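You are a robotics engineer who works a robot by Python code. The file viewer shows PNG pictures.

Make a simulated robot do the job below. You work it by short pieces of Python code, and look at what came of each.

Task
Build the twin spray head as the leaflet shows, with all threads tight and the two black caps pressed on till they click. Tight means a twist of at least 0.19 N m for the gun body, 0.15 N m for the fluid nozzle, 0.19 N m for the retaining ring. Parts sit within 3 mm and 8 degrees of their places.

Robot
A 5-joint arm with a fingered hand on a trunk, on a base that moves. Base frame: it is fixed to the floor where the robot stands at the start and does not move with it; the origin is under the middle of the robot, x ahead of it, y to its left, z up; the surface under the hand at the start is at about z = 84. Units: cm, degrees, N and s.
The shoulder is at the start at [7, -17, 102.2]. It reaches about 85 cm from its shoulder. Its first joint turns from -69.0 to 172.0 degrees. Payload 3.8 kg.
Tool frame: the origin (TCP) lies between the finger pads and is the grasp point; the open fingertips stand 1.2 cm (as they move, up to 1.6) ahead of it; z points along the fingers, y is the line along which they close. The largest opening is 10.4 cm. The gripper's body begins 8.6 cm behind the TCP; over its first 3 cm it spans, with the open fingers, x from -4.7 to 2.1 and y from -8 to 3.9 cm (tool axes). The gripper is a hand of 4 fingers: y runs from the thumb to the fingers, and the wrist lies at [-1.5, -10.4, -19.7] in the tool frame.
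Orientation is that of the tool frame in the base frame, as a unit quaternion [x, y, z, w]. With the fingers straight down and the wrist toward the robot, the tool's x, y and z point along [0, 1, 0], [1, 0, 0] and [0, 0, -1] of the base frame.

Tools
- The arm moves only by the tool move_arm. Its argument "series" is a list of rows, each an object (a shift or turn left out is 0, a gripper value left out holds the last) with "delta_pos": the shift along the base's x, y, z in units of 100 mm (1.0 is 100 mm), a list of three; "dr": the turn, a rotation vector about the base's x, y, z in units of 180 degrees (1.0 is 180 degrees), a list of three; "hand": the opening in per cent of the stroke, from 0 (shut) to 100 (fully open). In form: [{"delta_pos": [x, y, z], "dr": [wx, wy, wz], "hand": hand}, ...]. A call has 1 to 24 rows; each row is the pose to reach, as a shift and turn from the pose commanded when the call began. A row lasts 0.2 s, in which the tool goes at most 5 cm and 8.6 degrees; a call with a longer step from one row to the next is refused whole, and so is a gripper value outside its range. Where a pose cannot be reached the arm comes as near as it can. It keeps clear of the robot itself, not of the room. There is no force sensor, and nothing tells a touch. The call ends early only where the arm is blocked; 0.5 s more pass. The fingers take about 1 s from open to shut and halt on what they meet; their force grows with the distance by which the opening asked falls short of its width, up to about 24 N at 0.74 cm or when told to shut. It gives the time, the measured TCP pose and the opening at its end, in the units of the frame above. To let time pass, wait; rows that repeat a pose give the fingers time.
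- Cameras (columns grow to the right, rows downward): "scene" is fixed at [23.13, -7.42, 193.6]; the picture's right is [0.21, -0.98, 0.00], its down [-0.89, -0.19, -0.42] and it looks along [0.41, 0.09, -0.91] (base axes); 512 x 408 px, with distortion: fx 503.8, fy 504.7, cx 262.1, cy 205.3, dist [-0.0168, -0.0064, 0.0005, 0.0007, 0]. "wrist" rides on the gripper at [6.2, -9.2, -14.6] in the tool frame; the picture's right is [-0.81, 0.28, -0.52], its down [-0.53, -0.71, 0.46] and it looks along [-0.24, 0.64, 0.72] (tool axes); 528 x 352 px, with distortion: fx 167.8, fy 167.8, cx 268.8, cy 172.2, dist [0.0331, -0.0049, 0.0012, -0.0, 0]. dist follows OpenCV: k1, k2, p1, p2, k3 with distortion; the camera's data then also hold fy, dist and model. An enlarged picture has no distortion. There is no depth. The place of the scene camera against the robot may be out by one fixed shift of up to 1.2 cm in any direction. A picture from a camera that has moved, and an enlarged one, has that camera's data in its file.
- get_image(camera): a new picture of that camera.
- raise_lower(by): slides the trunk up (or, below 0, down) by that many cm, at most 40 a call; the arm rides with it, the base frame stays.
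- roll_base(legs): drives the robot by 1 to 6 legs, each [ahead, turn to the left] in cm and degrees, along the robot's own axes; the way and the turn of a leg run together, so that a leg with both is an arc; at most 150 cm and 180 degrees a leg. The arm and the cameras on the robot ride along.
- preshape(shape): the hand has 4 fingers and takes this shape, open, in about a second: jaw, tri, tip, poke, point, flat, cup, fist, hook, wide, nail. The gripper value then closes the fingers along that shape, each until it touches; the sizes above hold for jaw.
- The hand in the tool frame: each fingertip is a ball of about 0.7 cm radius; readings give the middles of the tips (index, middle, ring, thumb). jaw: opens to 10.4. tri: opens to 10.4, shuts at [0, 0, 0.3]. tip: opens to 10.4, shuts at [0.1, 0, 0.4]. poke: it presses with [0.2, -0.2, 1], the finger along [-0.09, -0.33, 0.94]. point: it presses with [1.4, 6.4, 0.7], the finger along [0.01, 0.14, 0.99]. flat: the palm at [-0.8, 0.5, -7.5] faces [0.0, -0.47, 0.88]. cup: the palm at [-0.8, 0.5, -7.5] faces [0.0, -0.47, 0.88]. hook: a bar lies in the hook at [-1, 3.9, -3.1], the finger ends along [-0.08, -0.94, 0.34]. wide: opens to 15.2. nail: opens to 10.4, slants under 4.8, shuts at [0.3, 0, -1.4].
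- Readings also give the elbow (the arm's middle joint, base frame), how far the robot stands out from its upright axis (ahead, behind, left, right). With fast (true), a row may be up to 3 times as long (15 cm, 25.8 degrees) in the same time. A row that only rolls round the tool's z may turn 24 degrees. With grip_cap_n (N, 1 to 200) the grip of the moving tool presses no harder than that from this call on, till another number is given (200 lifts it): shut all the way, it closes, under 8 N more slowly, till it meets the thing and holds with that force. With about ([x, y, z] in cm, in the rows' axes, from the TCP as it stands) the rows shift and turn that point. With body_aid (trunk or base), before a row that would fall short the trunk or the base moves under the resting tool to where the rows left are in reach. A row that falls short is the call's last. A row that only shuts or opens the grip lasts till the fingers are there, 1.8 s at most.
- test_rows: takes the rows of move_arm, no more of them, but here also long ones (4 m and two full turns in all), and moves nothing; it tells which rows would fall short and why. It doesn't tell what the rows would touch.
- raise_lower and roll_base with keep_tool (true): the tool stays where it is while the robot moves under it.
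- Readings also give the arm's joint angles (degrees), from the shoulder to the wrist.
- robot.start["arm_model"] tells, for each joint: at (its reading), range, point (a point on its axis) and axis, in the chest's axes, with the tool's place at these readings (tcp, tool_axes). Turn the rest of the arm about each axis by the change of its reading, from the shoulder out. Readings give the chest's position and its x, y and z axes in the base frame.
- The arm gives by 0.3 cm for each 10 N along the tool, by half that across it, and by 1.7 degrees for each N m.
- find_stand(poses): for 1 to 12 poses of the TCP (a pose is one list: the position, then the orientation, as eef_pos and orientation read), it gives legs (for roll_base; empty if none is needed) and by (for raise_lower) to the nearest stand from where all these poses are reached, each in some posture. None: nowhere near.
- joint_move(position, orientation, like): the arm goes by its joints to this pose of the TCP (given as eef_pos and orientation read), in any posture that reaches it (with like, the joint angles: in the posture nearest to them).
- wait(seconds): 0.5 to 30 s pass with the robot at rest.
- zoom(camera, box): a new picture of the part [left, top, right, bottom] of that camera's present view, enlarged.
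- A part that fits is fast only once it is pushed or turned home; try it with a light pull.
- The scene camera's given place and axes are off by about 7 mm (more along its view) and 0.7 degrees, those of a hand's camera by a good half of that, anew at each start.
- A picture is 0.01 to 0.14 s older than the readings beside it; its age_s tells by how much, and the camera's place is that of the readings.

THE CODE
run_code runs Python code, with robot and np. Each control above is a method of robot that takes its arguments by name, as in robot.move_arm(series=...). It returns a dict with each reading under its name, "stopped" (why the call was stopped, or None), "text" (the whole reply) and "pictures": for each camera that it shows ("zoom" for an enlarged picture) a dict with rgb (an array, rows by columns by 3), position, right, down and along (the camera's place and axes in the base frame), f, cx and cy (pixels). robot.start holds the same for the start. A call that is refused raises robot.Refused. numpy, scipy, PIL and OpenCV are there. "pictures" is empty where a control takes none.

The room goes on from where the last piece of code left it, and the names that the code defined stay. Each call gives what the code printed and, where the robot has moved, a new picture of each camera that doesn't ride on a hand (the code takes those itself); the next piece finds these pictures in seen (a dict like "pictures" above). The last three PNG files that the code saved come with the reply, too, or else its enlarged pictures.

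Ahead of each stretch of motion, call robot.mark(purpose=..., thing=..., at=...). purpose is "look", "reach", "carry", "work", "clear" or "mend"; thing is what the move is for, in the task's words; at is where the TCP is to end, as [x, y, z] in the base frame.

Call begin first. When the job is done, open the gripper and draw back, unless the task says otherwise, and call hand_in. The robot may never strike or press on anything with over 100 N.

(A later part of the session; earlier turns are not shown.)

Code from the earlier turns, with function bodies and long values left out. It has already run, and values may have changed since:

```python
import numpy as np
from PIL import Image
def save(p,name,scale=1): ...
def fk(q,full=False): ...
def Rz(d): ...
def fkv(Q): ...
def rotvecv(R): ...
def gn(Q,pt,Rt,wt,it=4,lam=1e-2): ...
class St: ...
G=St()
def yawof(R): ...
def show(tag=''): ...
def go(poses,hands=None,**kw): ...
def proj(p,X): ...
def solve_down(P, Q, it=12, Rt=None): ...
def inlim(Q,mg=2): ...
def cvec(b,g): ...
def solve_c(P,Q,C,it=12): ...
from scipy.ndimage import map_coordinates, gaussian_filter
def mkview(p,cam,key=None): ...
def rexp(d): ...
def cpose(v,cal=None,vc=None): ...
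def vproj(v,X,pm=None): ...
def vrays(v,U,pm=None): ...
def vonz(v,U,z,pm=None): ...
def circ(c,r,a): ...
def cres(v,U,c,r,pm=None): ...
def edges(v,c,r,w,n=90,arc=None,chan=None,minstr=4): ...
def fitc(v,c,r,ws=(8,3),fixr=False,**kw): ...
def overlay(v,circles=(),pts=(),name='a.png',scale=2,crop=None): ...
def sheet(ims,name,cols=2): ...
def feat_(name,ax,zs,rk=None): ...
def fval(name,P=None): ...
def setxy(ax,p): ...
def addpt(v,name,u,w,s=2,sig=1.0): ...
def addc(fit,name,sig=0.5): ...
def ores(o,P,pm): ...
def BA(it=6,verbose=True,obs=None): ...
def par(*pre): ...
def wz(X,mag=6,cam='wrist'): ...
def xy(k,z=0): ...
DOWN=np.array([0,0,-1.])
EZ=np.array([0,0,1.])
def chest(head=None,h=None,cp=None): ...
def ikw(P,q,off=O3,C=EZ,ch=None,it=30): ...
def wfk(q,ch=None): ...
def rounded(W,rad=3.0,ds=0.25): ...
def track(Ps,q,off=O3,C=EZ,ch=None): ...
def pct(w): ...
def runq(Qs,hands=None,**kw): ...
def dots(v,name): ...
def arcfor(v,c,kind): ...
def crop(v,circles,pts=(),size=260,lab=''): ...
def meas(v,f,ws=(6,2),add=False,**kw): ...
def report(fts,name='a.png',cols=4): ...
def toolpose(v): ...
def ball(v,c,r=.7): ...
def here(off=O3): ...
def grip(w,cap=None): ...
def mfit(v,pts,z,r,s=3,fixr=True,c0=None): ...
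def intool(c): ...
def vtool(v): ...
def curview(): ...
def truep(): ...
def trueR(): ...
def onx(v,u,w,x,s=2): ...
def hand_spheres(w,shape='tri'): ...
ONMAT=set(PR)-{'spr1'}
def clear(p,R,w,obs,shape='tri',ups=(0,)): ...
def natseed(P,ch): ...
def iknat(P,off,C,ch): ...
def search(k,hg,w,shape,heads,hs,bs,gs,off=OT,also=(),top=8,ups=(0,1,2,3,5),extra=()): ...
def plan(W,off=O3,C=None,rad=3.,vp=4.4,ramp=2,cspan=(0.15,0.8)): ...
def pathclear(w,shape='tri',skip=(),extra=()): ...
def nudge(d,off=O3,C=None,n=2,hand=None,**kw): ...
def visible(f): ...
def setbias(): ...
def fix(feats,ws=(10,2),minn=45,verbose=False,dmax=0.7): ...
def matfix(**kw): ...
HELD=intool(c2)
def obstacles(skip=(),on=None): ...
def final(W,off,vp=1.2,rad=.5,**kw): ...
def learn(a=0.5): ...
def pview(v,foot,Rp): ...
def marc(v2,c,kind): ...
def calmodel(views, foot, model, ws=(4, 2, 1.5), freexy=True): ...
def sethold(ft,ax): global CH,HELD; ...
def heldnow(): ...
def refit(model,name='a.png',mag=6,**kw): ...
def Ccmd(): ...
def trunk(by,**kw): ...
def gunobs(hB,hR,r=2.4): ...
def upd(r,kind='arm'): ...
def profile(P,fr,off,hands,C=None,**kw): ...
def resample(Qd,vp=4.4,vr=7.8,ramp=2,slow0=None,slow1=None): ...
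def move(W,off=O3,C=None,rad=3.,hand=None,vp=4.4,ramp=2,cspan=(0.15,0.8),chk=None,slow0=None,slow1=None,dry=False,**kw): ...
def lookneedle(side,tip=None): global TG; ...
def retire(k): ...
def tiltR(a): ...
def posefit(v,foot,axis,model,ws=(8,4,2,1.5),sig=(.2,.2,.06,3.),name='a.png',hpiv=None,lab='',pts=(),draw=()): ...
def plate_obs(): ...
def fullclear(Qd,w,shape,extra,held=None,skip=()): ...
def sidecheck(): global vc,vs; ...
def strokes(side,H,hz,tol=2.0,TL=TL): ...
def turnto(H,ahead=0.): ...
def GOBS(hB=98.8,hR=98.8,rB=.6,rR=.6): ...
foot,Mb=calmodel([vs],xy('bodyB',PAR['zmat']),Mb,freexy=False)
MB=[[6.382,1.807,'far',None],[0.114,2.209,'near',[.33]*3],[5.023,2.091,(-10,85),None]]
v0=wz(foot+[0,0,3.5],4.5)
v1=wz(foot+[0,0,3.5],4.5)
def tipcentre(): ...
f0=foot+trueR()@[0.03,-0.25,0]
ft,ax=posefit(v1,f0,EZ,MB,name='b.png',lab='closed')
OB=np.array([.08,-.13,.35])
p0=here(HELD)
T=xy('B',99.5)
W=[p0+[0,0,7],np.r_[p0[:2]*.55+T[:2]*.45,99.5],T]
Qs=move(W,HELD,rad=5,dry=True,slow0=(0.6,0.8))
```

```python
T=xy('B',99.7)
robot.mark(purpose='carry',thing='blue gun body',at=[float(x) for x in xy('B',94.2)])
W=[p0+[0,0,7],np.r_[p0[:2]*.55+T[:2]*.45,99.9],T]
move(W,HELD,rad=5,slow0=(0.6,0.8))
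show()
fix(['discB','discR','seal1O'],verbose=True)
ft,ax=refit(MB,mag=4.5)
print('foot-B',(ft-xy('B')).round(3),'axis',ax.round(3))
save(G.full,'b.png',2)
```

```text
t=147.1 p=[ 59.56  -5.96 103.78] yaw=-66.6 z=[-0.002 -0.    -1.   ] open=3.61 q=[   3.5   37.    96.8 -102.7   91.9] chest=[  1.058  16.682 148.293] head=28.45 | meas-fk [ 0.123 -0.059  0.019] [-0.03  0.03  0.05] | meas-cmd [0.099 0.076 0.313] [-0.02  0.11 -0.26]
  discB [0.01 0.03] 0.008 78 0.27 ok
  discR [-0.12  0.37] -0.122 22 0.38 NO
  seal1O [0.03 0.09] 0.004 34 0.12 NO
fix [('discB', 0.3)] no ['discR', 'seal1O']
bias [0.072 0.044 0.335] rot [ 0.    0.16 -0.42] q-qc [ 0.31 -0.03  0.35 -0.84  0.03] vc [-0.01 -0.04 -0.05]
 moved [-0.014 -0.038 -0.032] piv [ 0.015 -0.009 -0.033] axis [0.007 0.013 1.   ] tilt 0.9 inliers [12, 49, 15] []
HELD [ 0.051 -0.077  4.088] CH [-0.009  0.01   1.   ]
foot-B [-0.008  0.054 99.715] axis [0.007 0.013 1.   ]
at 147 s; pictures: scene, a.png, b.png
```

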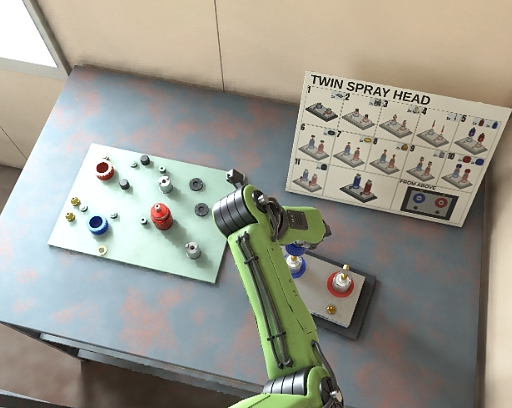

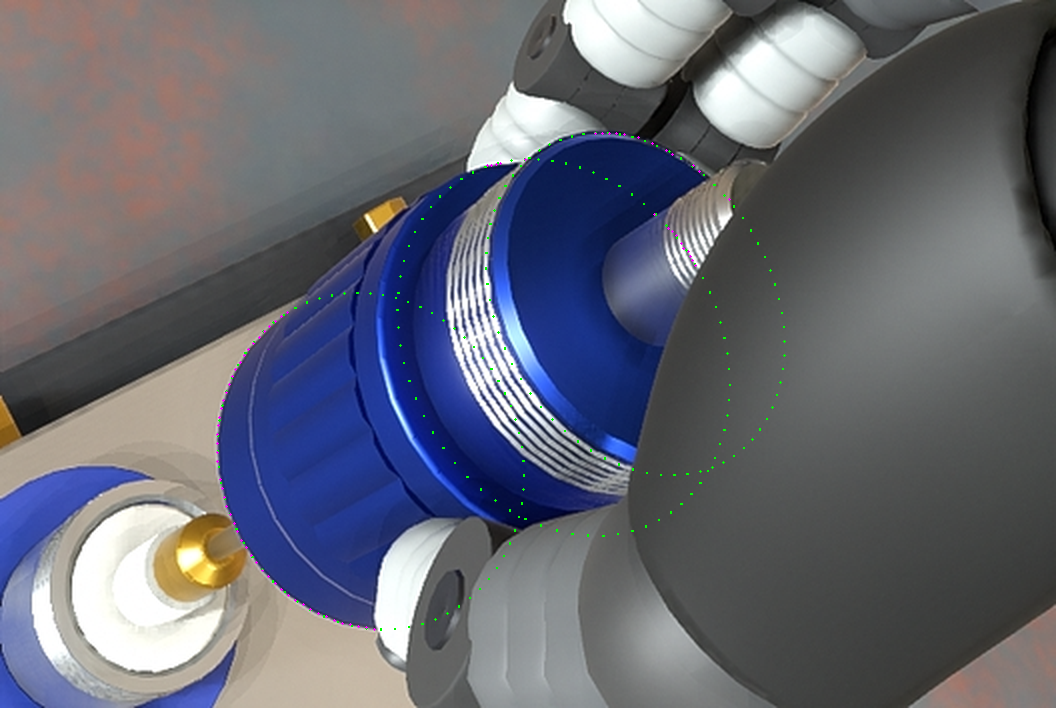

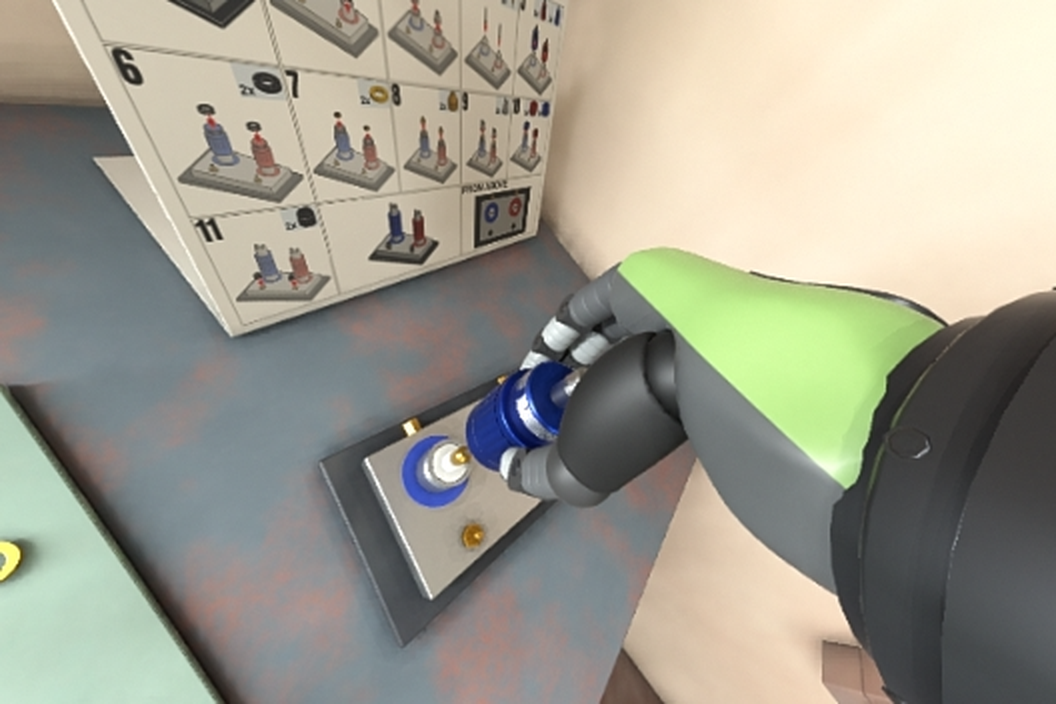

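```python
def Cmix(a=0.6):
    C0=G.cmd[1].T@DOWN;C=C0*(1-a)+a*Ccmd();return C/np.linalg.norm(C)
def look(side,model,feats,mag=4.5,hs=(0,),**kw):
    fix(feats)
    ft,ax=refit(model,mag=mag,**kw)
    for h in hs: print('h',h,'off',(ft+ax*h-xy(side)).round(3))
    return ft,ax
move([xy('B',97.5),xy('B',94.4)],HELD,C=Cmix(),vp=1.3,rad=.5,cspan=(0,.5))
show()
ft,ax=look('B',MB,['discB','seal1O'],hs=(0,5.5))
```

```text
t=149.2 p=[59.63 -6.03 98.36] yaw=-50.3 z=[-0.001  0.004 -1.   ] open=3.61 q=[ -2.7  36.3  92.7 -83.6  82.7] chest=[  1.062  16.685 148.291] head=28.45 | meas-fk [ 0.076  0.006 -0.047] [-0.23  0.08  0.03] | meas-cmd [0.154 0.097 0.208] [-0.29  0.2  -0.35]
fix [('discB', 0.2)] no ['seal1O']
bias [ 0.148 -0.027  0.271] rot [-0.09  0.23 -0.4 ] q-qc [ 0.4  -0.03  0.17 -0.82 -0.01] vc [ 0.13 -0.07 -0.01]
 moved [ 0.016 -0.003 -0.012] piv [ 0.032 -0.009 -0.012] axis [0.007 0.005 1.   ] tilt 0.5 inliers [18, 44, 13] []
HELD [ 0.061 -0.064  4.1  ] CH [-0.012  0.006  1.   ]
h 0 off [ 0.075 -0.088 94.324]
h 5.5 off [ 0.114 -0.059 99.824]
at 149 s; pictures: scene, a.png
```

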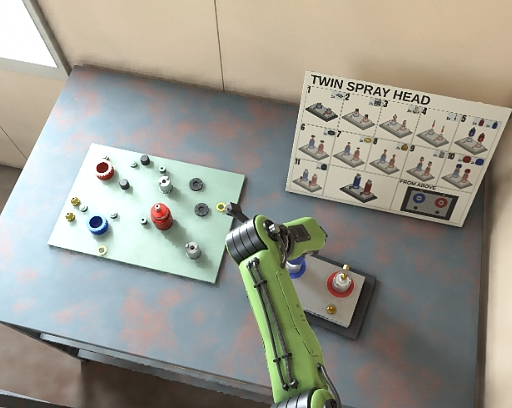

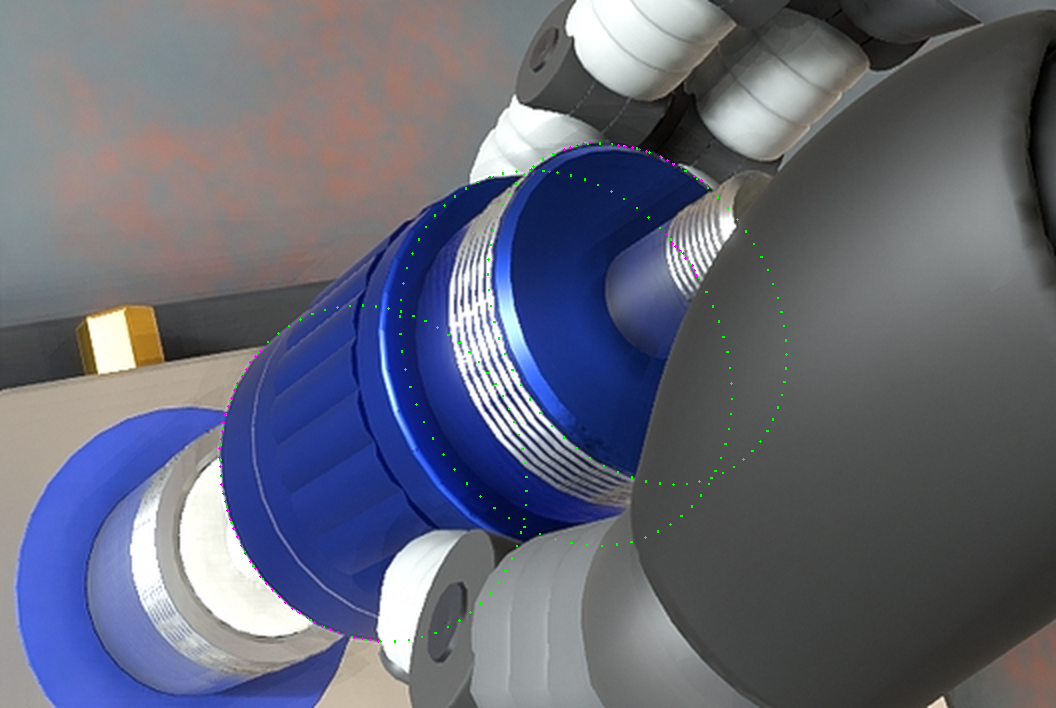

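```python
move([xy('B',93.7),xy('B',91.25)],HELD,C=Cmix(.5),vp=0.6,rad=.3,cspan=(0,.5))
show()
ft,ax=look('B',MB,['discB','seal1O'],hs=(0,5.5))
```

```text
t=151.3 p=[59.44 -6.01 95.24] yaw=-40.8 z=[ 0.002  0.01  -1.   ] open=3.61 q=[ -5.1  35.4  88.7 -72.   76.4] chest=[  1.047  16.702 148.289] head=28.44 | meas-fk [-0.036 -0.039 -0.005] [-0.08 -0.13  0.04] | meas-cmd [0.047 0.049 0.163] [-0.14  0.09 -0.47]
fix [('discB', 0.2), ('seal1O', 0.2)] no []
bias [ 0.159 -0.037  0.171] rot [-0.11  0.19 -0.54] q-qc [ 0.49 -0.1  -0.02 -0.86 -0.01] vc [-0.04 -0.02  0.01]
 moved [-0.042 -0.013 -0.005] piv [-0.027 -0.019 -0.005] axis [0.006 0.001 1.   ] tilt 0.4 inliers [20, 35, 13] []
HELD [ 0.024 -0.087  4.105] CH [-0.013  0.003  1.   ]
h 0 off [-0.048 -0.029 91.144]
h 5.5 off [-0.013 -0.022 96.644]
at 151 s; pictures: scene, a.png
```

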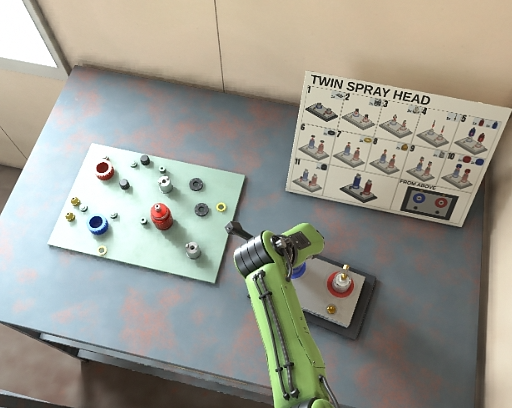

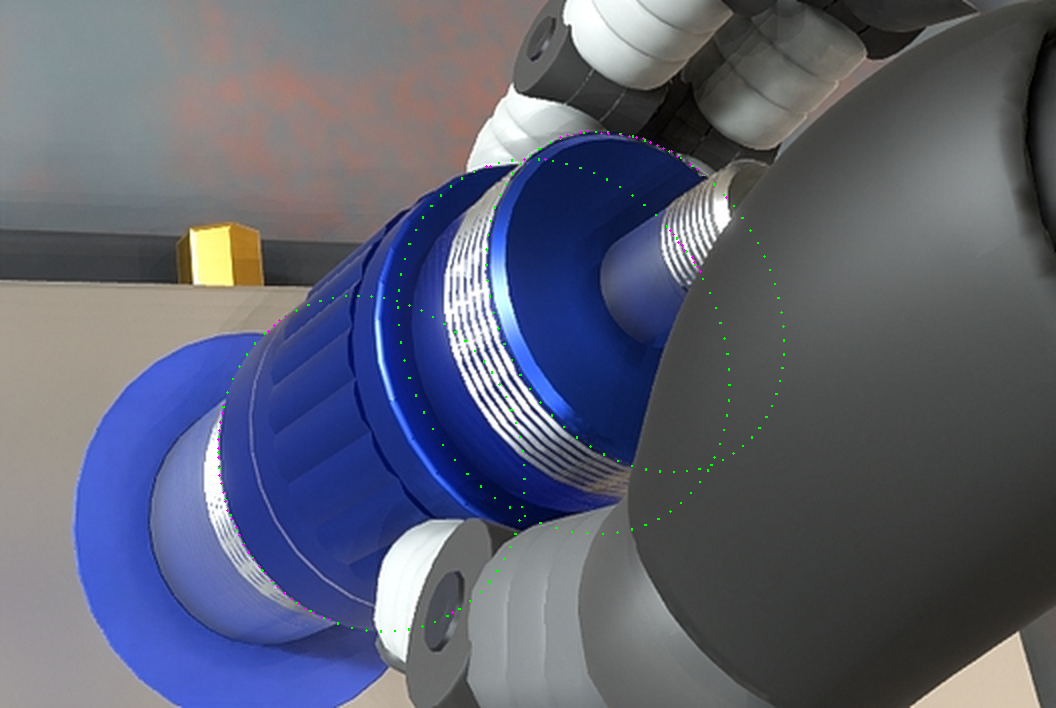

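```python
move([xy('B',90.9),xy('B',90.05)],HELD,vp=0.35,rad=.1)
show()
ft,ax=look('B',MB,['discB','seal1O'],hs=(0,5.5))
def twistpath(q,off,dyaw,dz=0.,ch=None,step=2.,R0=None,wy=60.):
    cp,cR=ch or chest();p,R=fk(q);P=p+R@off;R=R if R0 is None else cR.T@R0
    n=max(2,int(abs(dyaw)/step));Q=np.array(q,float)[None];out=[Q[0].copy()];res=[0.];wt=np.array([50,50,50,20,20,wy])
    for i in range(1,n+1):
        Rt=Rz(dyaw*i/n)@R;Pt=P+[0,0,dz*i/n]
        for k in range(6):
            p_,R_,J,_=fkv(Q);o=R_[0]@off;Jp=J[0,:3]+np.cross(J[0,3:].T,o).T
            er=rotvecv((Rt@R_[0].T)[None])[0];e=np.r_[Pt-p_[0]-o,er]*wt;Jw=np.r_[Jp,J[0,3:]]*wt[:,None]
            Q=Q+np.clip(np.degrees(np.linalg.solve(Jw.T@Jw+1e-2*np.eye(5),Jw.T@e)),-10,10)
        if not inlim(Q[0],2): break
        out.append(Q[0].copy());res.append(np.degrees(np.linalg.norm(er[:2])))
    return np.array(out),np.array(res)
Qd,res=twistpath(G.qc,OB,-100)
for q,r_ in list(zip(Qd,res))[::3]: print(round(yawof(wfk(q)[1]),1),q.round(1),round(r_,2))
Qd,res=twistpath(G.qc,OB,40)
for q,r_ in list(zip(Qd,res))[::3]: print(round(yawof(wfk(q)[1]),1),q.round(1),round(r_,2))
```

```text
t=152.9 p=[59.53 -6.08 94.2 ] yaw=-37.6 z=[ 0.003  0.008 -1.   ] open=3.62 q=[ -5.5  35.1  87.  -68.1  73.9] chest=[  1.04   16.682 148.276] head=28.44 | meas-fk [-0.047 -0.068 -0.079] [-0.05 -0.1  -0.02] | meas-cmd [ 0.095 -0.044  0.217] [-0.25  0.01 -0.28]
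fix [('discB', 0.3), ('seal1O', 0.2)] no []
bias [ 0.14  -0.015  0.425] rot [-0.32  0.08 -0.35] q-qc [ 0.38  0.06  0.26 -0.89 -0.12] vc [-0.01  0.05 -0.01]
 moved [ 0.033 -0.002 -0.003] piv [ 0.007 -0.049 -0.003] axis [-0.002 -0.007  1.   ] tilt 0.4 inliers [19, 31, 18] []
HELD [ 0.042 -0.06   4.108] CH [0. 0. 1.]
h 0 off [ 0.011 -0.003 90.301]
h 5.5 off [-0.002 -0.04  95.801]
-37.4 [ -5.9  35.   86.7 -67.2  74. ] 0.0
-43.3 [ -4.1  34.3  85.7 -71.   77.9] 1.32
-49.3 [ -2.3  33.7  84.5 -74.7  81.8] 2.49
-55.4 [ -0.4  33.   83.1 -78.1  85.8] 3.5
-61.4 [  1.4  32.4  81.6 -81.4  89.8] 4.33
-67.4 [  3.3  31.8  79.8 -84.6  93.9] 4.99
-73.4 [  5.3  31.2  77.9 -87.5  98. ] 5.47
-79.4 [  7.3  30.7  75.7 -90.3 102.1] 5.75
-85.4 [  9.3  30.1  73.3 -92.9 106.3] 5.85
-91.4 [ 11.5  29.6  70.6 -95.3 110.5] 5.75
-97.4 [ 13.7  29.   67.6 -97.5 114.8] 5.45
-103.4 [ 16.1  28.5  64.4 -99.4 119.1] 4.95
-109.4 [  18.5   28.1   60.7 -101.1  123.5] 4.26
-115.4 [  21.2   27.6   56.5 -102.4  128. ] 3.38
-121.4 [  24.1   27.2   51.8 -103.3  132.5] 2.33
-127.4 [  27.3   26.8   46.2 -103.7  137. ] 1.16
-133.4 [  31.2   26.5   39.4 -103.3  141.5] 0.06
-37.4 [ -5.9  35.   86.7 -67.2  74. ] 0.0
-31.4 [ -7.7  35.8  87.6 -63.2  70.2] 1.47
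-25.4 [ -9.5  36.5  88.3 -58.8  66.5] 3.08
-19.5 [-11.3  37.3  88.8 -54.2  62.8] 4.82
-13.7 [-13.1  38.2  89.  -49.2  59.3] 6.69
-7.9 [-14.8  39.1  89.  -43.9  55.9] 8.68
-2.1 [-16.5  40.   88.6 -38.2  52.5] 10.8
at 153 s; pictures: scene, a.png
```

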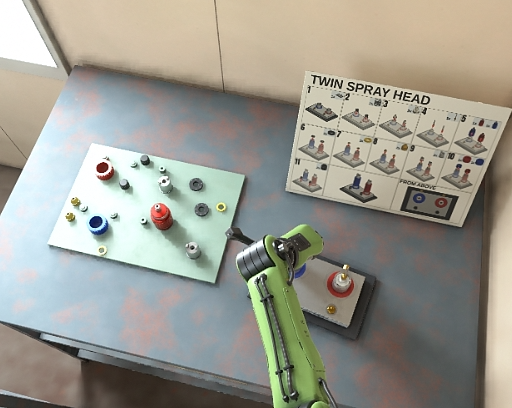

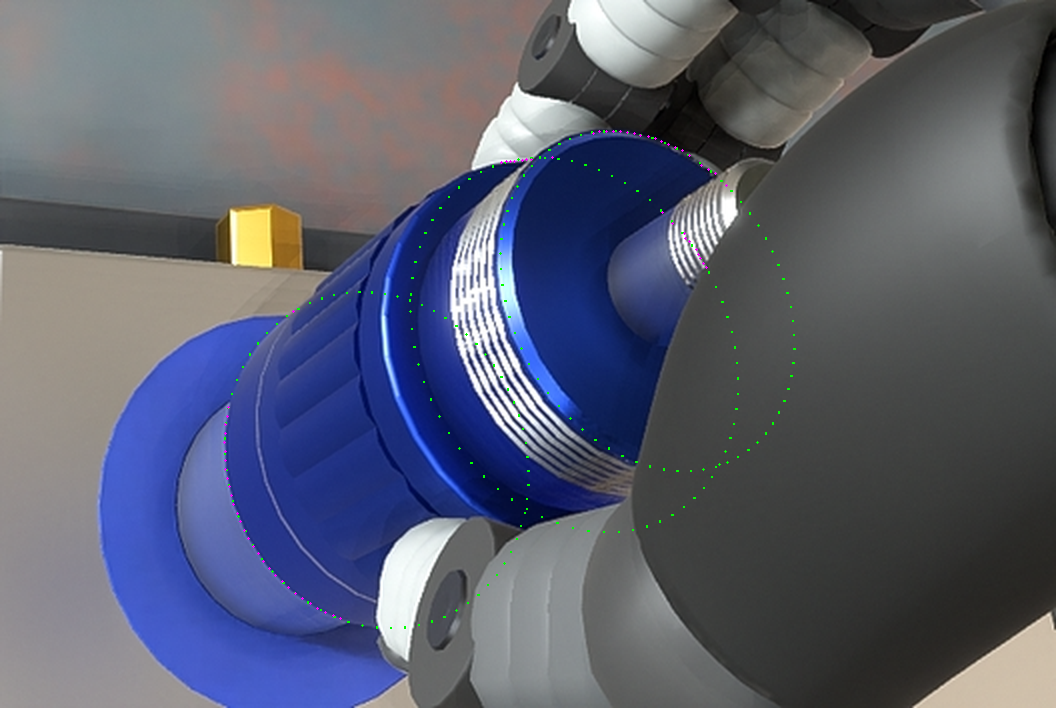

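```python
def cwscan(side,H,hz,TLs,tol=2.0,step=4,nmax=35,seed=None,cp=None):
    cp=G.cp if cp is None else cp
    Pl=Rz(H).T@(xy(side)-[cp[0],cp[1],0]);Pl[2]=-hz
    C=np.array([cvec(*t) for t in TLs]);P=np.tile(Pl,(len(C),1));Q=np.tile(G.qc if seed is None else seed,(len(C),1)).astype(float)
    Q,e,yw=solve_c(P,Q,C,25);ok=(e<0.02)&inlim(Q,3)
    if not ok.any(): return []
    Q=Q[ok];T=np.array(TLs)[ok];yw=yw[ok];p,R,_,_=fkv(Q);wt=np.array([50,50,50,20,20,60.]);q=Q.copy();g=np.ones(len(Q),bool);rng=np.zeros(len(Q));mx=np.zeros(len(Q))
    for k in range(1,nmax+1):
        i=np.where(g)[0]
        if not len(i): break
        qn,ep,er=gn(q[i],p[i],Rz(-k*step)@R[i],wt,3);r_=np.linalg.norm(er[:,:2],axis=1)
        gg=(np.linalg.norm(ep,axis=1)<0.05)&(r_<tol)&inlim(qn,3)&(np.abs(qn-q[i]).max(1)<20)
        q[i]=qn;g[i]=gg;rng[i[gg]]=k*step;mx[i[gg]]=np.maximum(mx[i[gg]],r_[gg])
    return sorted([(rng[i],tuple(T[i]),round(yw[i]+H),round(mx[i],1),Q[i].round(0)) for i in range(len(Q))],key=lambda o:-o[0]+np.hypot(o[1][0]*2,o[1][1]*.7))
TLs=[(b,g) for b in range(-6,7,1) for g in range(-8,9,1)]
for hz in (54.5,52,50,48,45):
    o=cwscan('B',G.head,hz,TLs);print(hz,[x[:4] for x in o[:4]],[x[:4] for x in o if x[1]==(0,0)])
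for H in (30,31,32,33,34,36):
  for hz in (54,51):
    o=cwscan('B',H,hz,TLs);print(H,hz,[x[:4] for x in o[:2]],[x[:4] for x in o if x[1]==(0,0)])
```

```text
54.5 [(np.float64(64.0), (np.int64(5), np.int64(4)), -51, np.float64(1.8)), (np.float64(64.0), (np.int64(5), np.int64(-5)), -66, np.float64(1.8)), (np.float64(64.0), (np.int64(5), np.int64(5)), -49, np.float64(1.9)), (np.float64(64.0), (np.int64(5), np.int64(-6)), -67, np.float64(2.0))] [(np.float64(8.0), (np.int64(0), np.int64(0)), -34, np.float64(1.8))]
52 [(np.float64(64.0), (np.int64(4), np.int64(6)), -50, np.float64(1.9)), (np.float64(64.0), (np.int64(4), np.int64(-7)), -70, np.float64(1.9)), (np.float64(60.0), (np.int64(4), np.int64(4)), -55, np.float64(1.9)), (np.float64(60.0), (np.int64(4), np.int64(-5)), -70, np.float64(1.9))] [(np.float64(8.0), (np.int64(0), np.int64(0)), -41, np.float64(1.6))]
50 [(np.float64(60.0), (np.int64(3), np.int64(5)), -54, np.float64(1.7)), (np.float64(60.0), (np.int64(3), np.int64(6)), -51, np.float64(1.8)), (np.float64(56.0), (np.int64(3), np.int64(3)), -60, np.float64(1.6)), (np.float64(56.0), (np.int64(3), np.int64(4)), -57, np.float64(1.5))] [(np.float64(8.0), (np.int64(0), np.int64(0)), -47, np.float64(1.5))]
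48 [(np.float64(44.0), (np.int64(2), np.int64(6)), -53, np.float64(1.9)), (np.float64(40.0), (np.int64(2), np.int64(4)), -59, np.float64(1.6)), (np.float64(40.0), (np.int64(2), np.int64(5)), -56, np.float64(1.7)), (np.float64(36.0), (np.int64(2), np.int64(0)), -67, np.float64(1.3))] [(np.float64(12.0), (np.int64(0), np.int64(0)), -54, np.float64(1.8))]
45 [(np.float64(20.0), (np.int64(0), np.int64(0)), -65, np.float64(2.0)), (np.float64(20.0), (np.int64(0), np.int64(-1)), -66, np.float64(2.0)), (np.float64(20.0), (np.int64(0), np.int64(1)), -63, np.float64(2.0)), (np.float64(24.0), (np.int64(1), np.int64(7)), -56, np.float64(1.8))] [(np.float64(20.0), (np.int64(0), np.int64(0)), -65, np.float64(2.0))]
30 54 [(np.float64(64.0), (np.int64(3), np.int64(1)), -56, np.float64(2.0)), (np.float64(64.0), (np.int64(3), np.int64(-2)), -60, np.float64(1.9))] [(np.float64(8.0), (np.int64(0), np.int64(0)), -40, np.float64(1.5))]
30 51 [(np.float64(64.0), (np.int64(2), np.int64(7)), -48, np.float64(1.8)), (np.float64(64.0), (np.int64(2), np.int64(-8)), -70, np.float64(1.9))] [(np.float64(12.0), (np.int64(0), np.int64(0)), -50, np.float64(1.7))]
31 54 [(np.float64(68.0), (np.int64(2), np.int64(4)), -48, np.float64(2.0)), (np.float64(68.0), (np.int64(2), np.int64(-5)), -61, np.float64(1.9))] [(np.float64(12.0), (np.int64(0), np.int64(0)), -43, np.float64(1.8))]
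31 51 [(np.float64(64.0), (np.int64(0), np.int64(0)), -56, np.float64(1.9)), (np.float64(64.0), (np.int64(0), np.int64(-1)), -57, np.float64(2.0))] [(np.float64(64.0), (np.int64(0), np.int64(0)), -56, np.float64(1.9))]
32 54 [(np.float64(68.0), (np.int64(1), np.int64(4)), -46, np.float64(1.9)), (np.float64(68.0), (np.int64(1), np.int64(-5)), -59, np.float64(1.9))] [(np.float64(16.0), (np.int64(0), np.int64(0)), -47, np.float64(1.8))]
32 51 [(np.float64(68.0), (np.int64(-1), np.int64(3)), -50, np.float64(2.0)), (np.float64(64.0), (np.int64(-1), np.int64(0)), -55, np.float64(1.9))] [(np.float64(52.0), (np.int64(0), np.int64(0)), -64, np.float64(2.0))]
33 54 [(np.float64(68.0), (np.int64(0), np.int64(3)), -47, np.float64(2.0)), (np.float64(68.0), (np.int64(0), np.int64(-4)), -56, np.float64(1.9))] [(np.float64(64.0), (np.int64(0), np.int64(0)), -52, np.float64(1.7))]
33 51 [(np.float64(68.0), (np.int64(-2), np.int64(3)), -48, np.float64(1.9)), (np.float64(68.0), (np.int64(-2), np.int64(4)), -46, np.float64(2.0))] []
34 54 [(np.float64(72.0), (np.int64(-1), np.int64(5)), -40, np.float64(1.9)), (np.float64(68.0), (np.int64(-1), np.int64(2)), -46, np.float64(1.9))] [(np.float64(48.0), (np.int64(0), np.int64(0)), -61, np.float64(1.7))]
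34 51 [(np.float64(68.0), (np.int64(-3), np.int64(2)), -49, np.float64(2.0)), (np.float64(68.0), (np.int64(-3), np.int64(3)), -47, np.float64(1.8))] []
36 54 [(np.float64(76.0), (np.int64(-3), np.int64(-5)), -45, np.float64(1.9)), (np.float64(76.0), (np.int64(-3), np.int64(5)), -34, np.float64(1.9))] []
36 51 [(np.float64(76.0), (np.int64(-5), np.int64(6)), -36, np.float64(1.9)), (np.float64(72.0), (np.int64(-5), np.int64(4)), -40, np.float64(1.9))] []
at 153 s; pictures: none, as the robot has not moved
```

```python
nudge([0,0,-0.45],HELD,n=3)
show()
ft,ax=look('B',MB,['discB','seal1O'],hs=(0,5.5))
```

```text
t=153.7 p=[59.46 -5.99 94.25] yaw=-36.7 z=[ 0.006  0.01  -1.   ] open=3.7 q=[ -5.6  35.1  86.7 -67.1  73.3] chest=[  1.002  16.675 148.277] head=28.44 | meas-fk [-0.174  0.018  0.104] [ 0.09 -0.13  0.07] | meas-cmd [0.022 0.045 0.717] [-0.15 -0.2  -0.5 ]
fix [('discB', 0.4), ('seal1O', 0.2)] no []
bias [ 0.152 -0.01   0.763] rot [-0.25 -0.1  -0.67] q-qc [ 0.37  0.27  0.76 -1.44  0.26] vc [ 0.03  0.09 -0.  ]
 moved [-0.019 -0.038 -0.007] piv [ 0.021 -0.1   -0.008] axis [ 0.005 -0.024  1.   ] tilt 1.4 inliers [18, 31, 16] []
HELD [ 0.    -0.052  4.114] CH [ 0.007 -0.018  1.   ]
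h 0 off [ 0.023 -0.032 90.182]
h 5.5 off [ 0.052 -0.164 95.68 ]
at 154 s; pictures: scene, a.png
```

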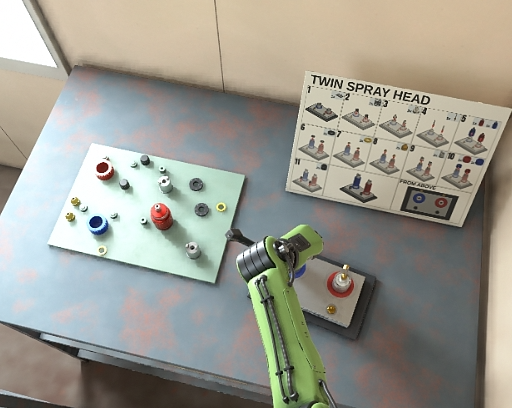

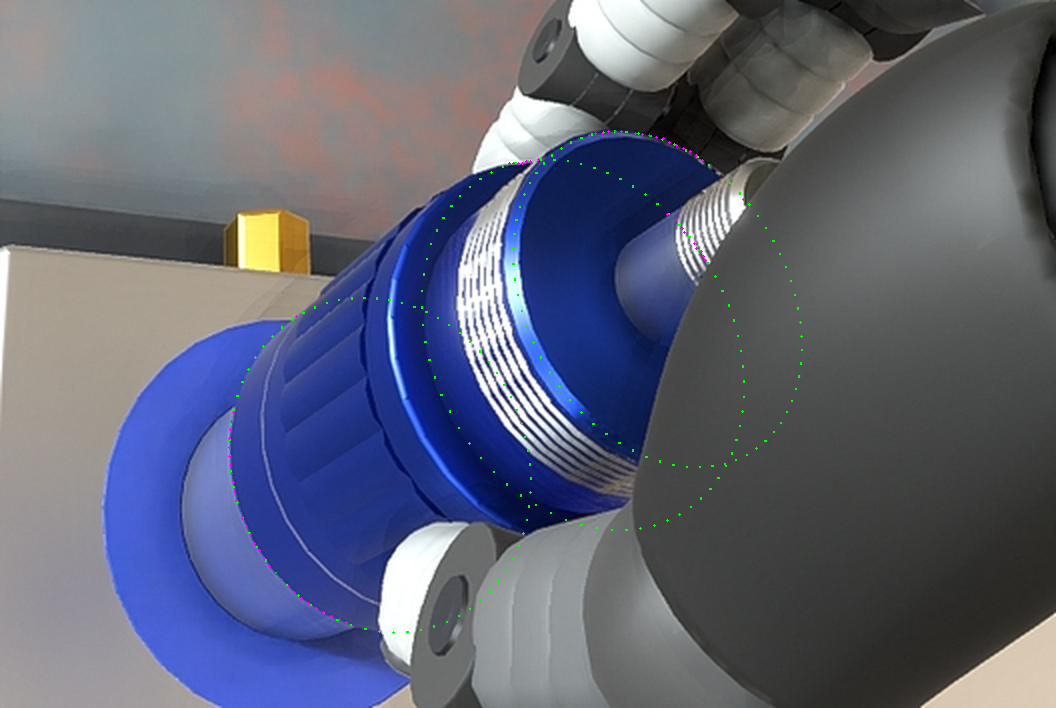

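```python
robot.mark(purpose='work',thing='blue gun body',at=[float(x) for x in xy('B',94.3)])
G.bias=np.array([.14,-.02,.25])
nudge([0,0,0.5],HELD,n=1,hand=pct(6.2))
go([G.cmd],[pct(6.2)])
PB=xy('B',90.25+3.7)
move([PB],OB,C=cvec(5,4),cspan=(0,1),dry=True)
print(len(G.dense))
def reorient(P,off,C,hand=None,n=12,**kw):
    C0=G.cmd[1].T@DOWN;P0=G.cmd[0]+G.cmd[1]@off;s=np.linspace(0,1,n)[:,None]
    Cs=C0*(1-s)+C*s;Cs/=np.linalg.norm(Cs,axis=1)[:,None];Ps=P0*(1-s)+(P-G.bias)*s
    G.dense=track(Ps,G.qc,off,Cs);Qs=resample(G.dense,vp=2,ramp=1)
    return runq(Qs,None if hand is None else [hand]*len(Qs),**kw)
reorient(PB,OB,cvec(5,4),n=30)
show()
fix(['discB','seal1O'])
v=wz(xy('B',93.7),4.5);ft,ax=posefit(v,xy('B',90.25),EZ,MB)
print((ft-xy('B')).round(3),'intool',intool(ft+ax*3.7))
```

```text
3
 t=156.5 p=[59.41 -6.02 94.21] yaw=-53.6 z=[-0.112  0.028 -0.993] open=6.22 q=[  3.2  32.3  80.4 -82.5  79.3] chest=[  1.043  16.618 148.264] head=28.44 | meas-fk [-0.007  0.122 -0.048] [ 0.17  0.06 -0.02] | meas-cmd [-0.044  0.071  0.168] [-0.03  0.26 -0.26]
fix [('discB', 0.3)] no ['seal1O']
bias [ 0.036 -0.046  0.302] rot [-0.13  0.23 -0.43] q-qc [ 0.07  0.09  0.33 -0.75  0.02] vc [ 0.08 -0.05 -0.05]
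 moved [-0.005 -0.033 -0.033] piv [ 0.005 -0.092 -0.034] axis [ 0.003 -0.015  1.   ] tilt 0.9 inliers [21, 32, 12] []
[-0.005 -0.033 90.217] intool [ 0.139 -0.011  0.421]
at 157 s; pictures: scene, a.png
```

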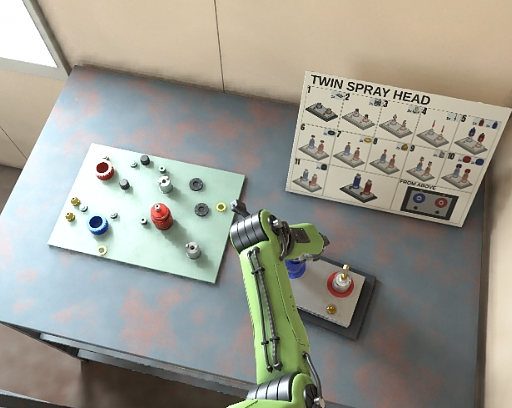

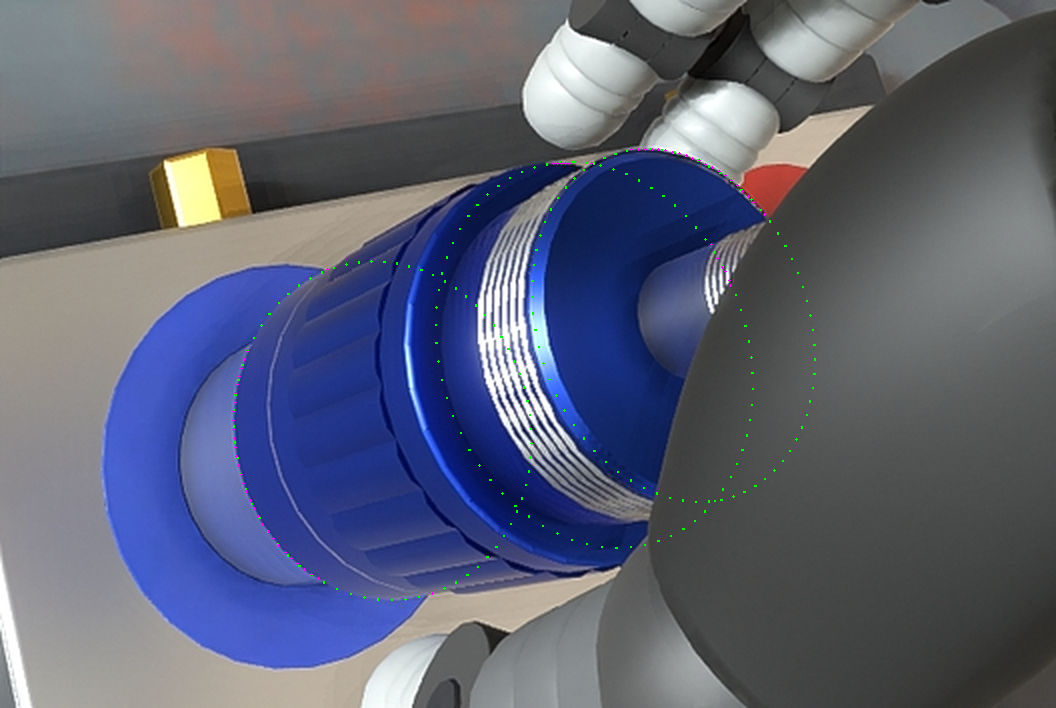

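```python
def cw(P,off,dyaw,press=0.15,dz=-0.05,cap=12,vr=7.8,tol=2.3):
    C=G.cmd[1].T@DOWN
    q1,e=ikw(np.array(P)-G.bias-[0,0,press],G.qc,off,C)
    Qd,res=twistpath(q1,off,dyaw,dz)
    n=len(res) if res.max()<tol else int(np.argmax(res>=tol))
    Qd=Qd[:n];G.tw=Qd;G.tw0=G.qc.copy()
    Qs=resample(Qd,vr=vr,ramp=1)
    print('stroke',round(yawof(wfk(Qd[0])[1]),1),'->',round(yawof(wfk(Qd[-1])[1]),1),'res',res[:n].max().round(1),res[n-1].round(1),'rows',len(Qs))
    ok=go([G.cmd]+[wfk(q) for q in Qs],[0]*(len(Qs)+1),grip_cap_n=cap);G.qc=Qs[-1].copy();show();return ok
vs=v
cw(ft*[1,1,0]*.5+xy('B')*.5+[0,0,90.22+3.7],OB,-64)
fix(['discB','seal1O'])
v=wz(xy('B',93.7),4.5);ft,ax=posefit(v,xy('B',90.2),EZ,MB)
print((ft-xy('B')).round(3),'intool',intool(ft+ax*3.7))
save(G.full,'b.png',2)
```

```text
stroke -51.9 -> -116.0 res 2.0 2.0 rows 11
 t=160.1 p=[59.53 -6.02 94.03] yaw=-116.3 z=[-0.039  0.077 -0.996] open=3.65 q=[  25.6   27.5   49.4 -102.5  125.4] chest=[  1.04   16.597 148.27 ] head=28.44 | meas-fk [ 0.041  0.009 -0.007] [0.1  0.01 0.04] | meas-cmd [0.141 0.002 0.265] [ 0.1   0.28 -0.24]
fix [('discB', 0.3)] no ['seal1O']
bias [0.08  0.041 0.358] rot [ 0.07  0.36 -0.4 ] q-qc [ 0.48  0.08 -0.31 -0.48 -0.1 ] vc [-0.04  0.01 -0.  ]
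 moved [-0.021 -0.011  0.016] piv [-0.064 -0.027  0.016] axis [-0.011 -0.004  1.   ] tilt 0.7 inliers [21, 33, 8] []
[-0.021 -0.011 90.216] intool [ 0.032 -0.003  0.207]
at 160 s; pictures: scene, a.png, b.png
```

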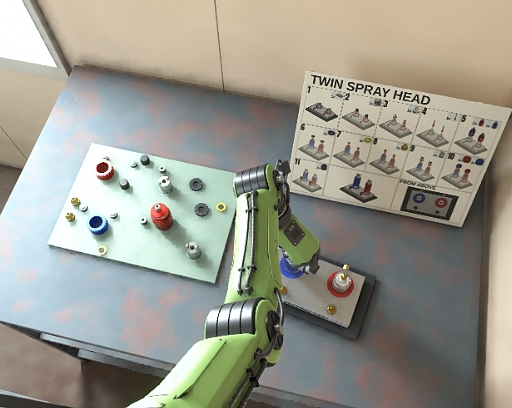

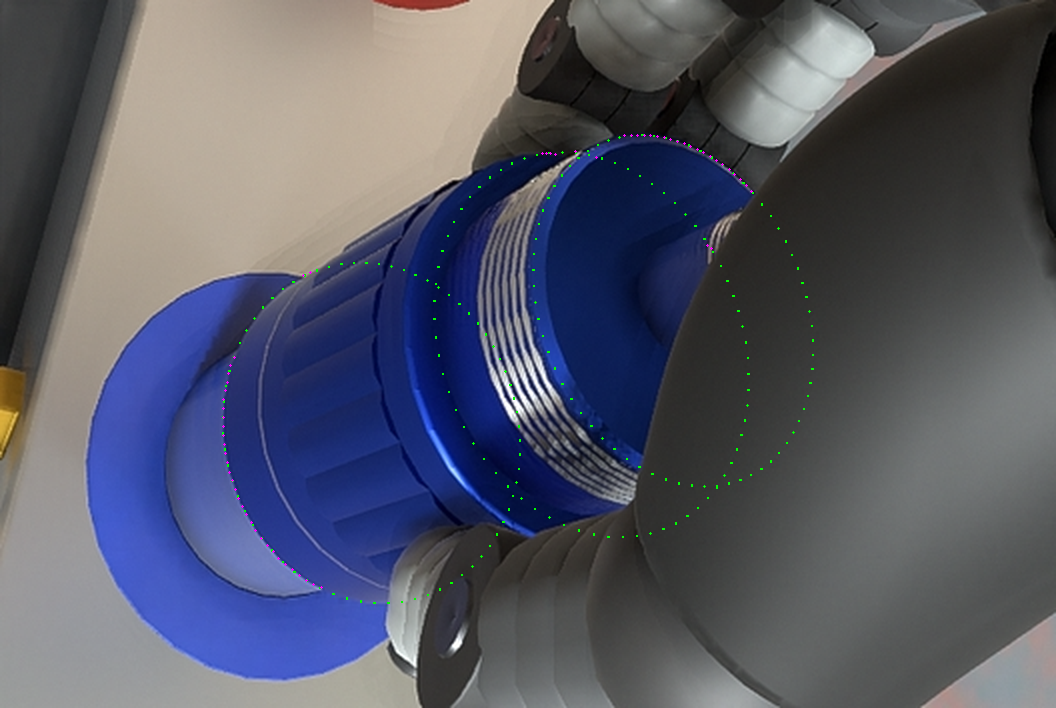

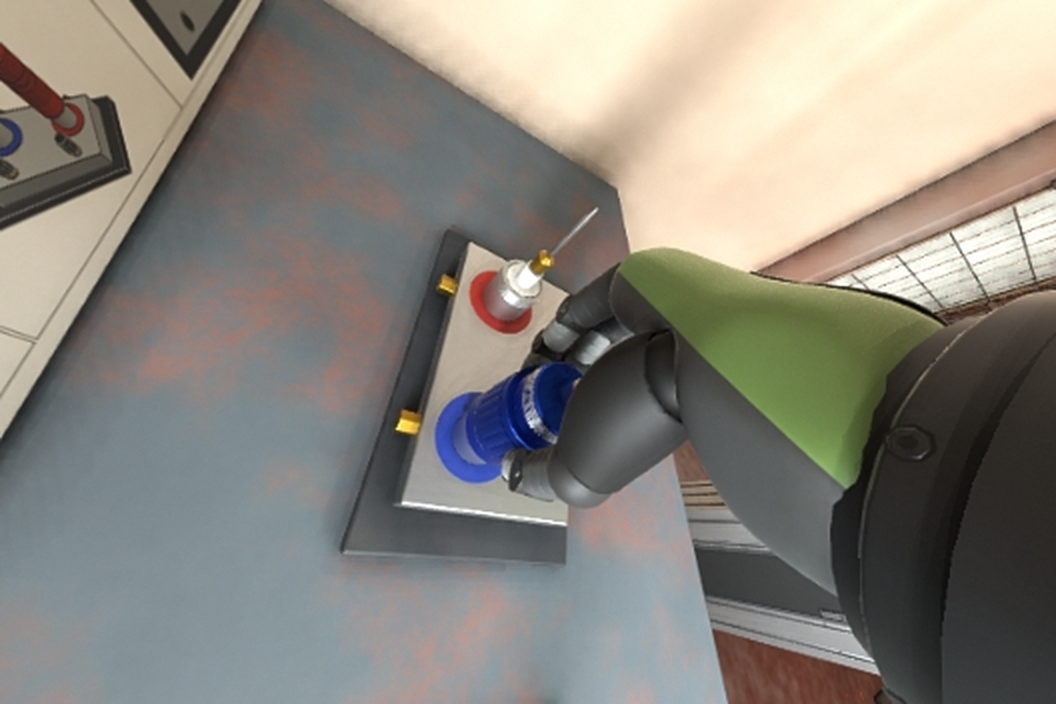

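```python
def unwrap(v,ft,ax,r,h0,h1,span=70,da=0.25,dh=0.02):
    R=tiltR(ax);o=R.T@(cpose(v)[0]-ft);a0=np.degrees(np.arctan2(o[1],o[0]))
    A=a0+np.arange(-span,span,da);Hh=np.arange(h1,h0,-dh)
    X=np.stack([r*np.cos(np.radians(A))[None]+0*Hh[:,None],r*np.sin(np.radians(A))[None]+0*Hh[:,None],Hh[:,None]+0*A[None]],-1).reshape(-1,3)@R.T+ft
    U=vproj(v,X);im=np.stack([map_coordinates(v['rgb'][...,i].astype(float),[U[:,1],U[:,0]],order=1) for i in range(3)],-1).reshape(len(Hh),len(A),3)
    return A,Hh,im
def back(w,vr=7.8):
    Qd=np.r_[G.tw[::-1]];Qd=Qd+(G.tw0-Qd[-1])*np.linspace(0,1,len(Qd))[:,None]**0.5
    Qs=resample(Qd,vr=vr,ramp=1)
    ok=go([G.cmd]+[wfk(q) for q in Qs],[pct(w)]*(len(Qs)+1));G.qc=Qs[-1].copy();show();return ok
ve,fe,ae=v,ft,ax
back(5.8)
fix(['discB','seal1O'])
v=wz(xy('B',93.7),4.5);ft,ax=posefit(v,xy('B',90.2),EZ,MB)
print((ft-xy('B')).round(3),'intool',intool(ft+ax*3.7))
ims=[]
for vv,f_,a_ in((vs,xy('B',90.22),EZ),(ve,fe,ae),(v,ft,ax)):
    A,Hh,im=unwrap(vv,f_,a_,2.2,0,5.2);print(A[0],A[-1]);ims.append(np.clip(im*1.6,0,255).astype('uint8'))
Image.fromarray(np.concatenate(ims,0)).resize((560*2,260*3),Image.LANCZOS).save('b.png')
```

```text
t=163.6 p=[59.59 -6.14 94.14] yaw=-53.4 z=[-0.112  0.026 -0.993] open=5.78 q=[  3.4  32.3  80.1 -82.3  79. ] chest=[  1.053  16.593 148.267] head=28.44 | meas-fk [ 0.043  0.044 -0.11 ] [ 0.1  -0.01  0.04] | meas-cmd [ 0.131 -0.008  0.096] [-0.13  0.23  0.  ]
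fix [('discB', 0.3)] no ['seal1O']
bias [ 0.101 -0.022  0.231] rot [-0.37  0.24 -0.03] q-qc [ 0.27  0.09  0.03 -0.55 -0.28] vc [ 0.01 -0.   -0.02]
 moved [-0.014 -0.022  0.008] piv [-0.008 -0.071  0.007] axis [ 0.002 -0.013  1.   ] tilt 0.7 inliers [18, 32, 8] []
[-0.014 -0.022 90.208] intool [ 0.096 -0.087  0.37 ]
12.097787946636387 151.8477879466364
-48.29258573155241 91.4574142684476
12.440869793292634 152.19086979329262
at 164 s; pictures: scene, a.png, b.png
```

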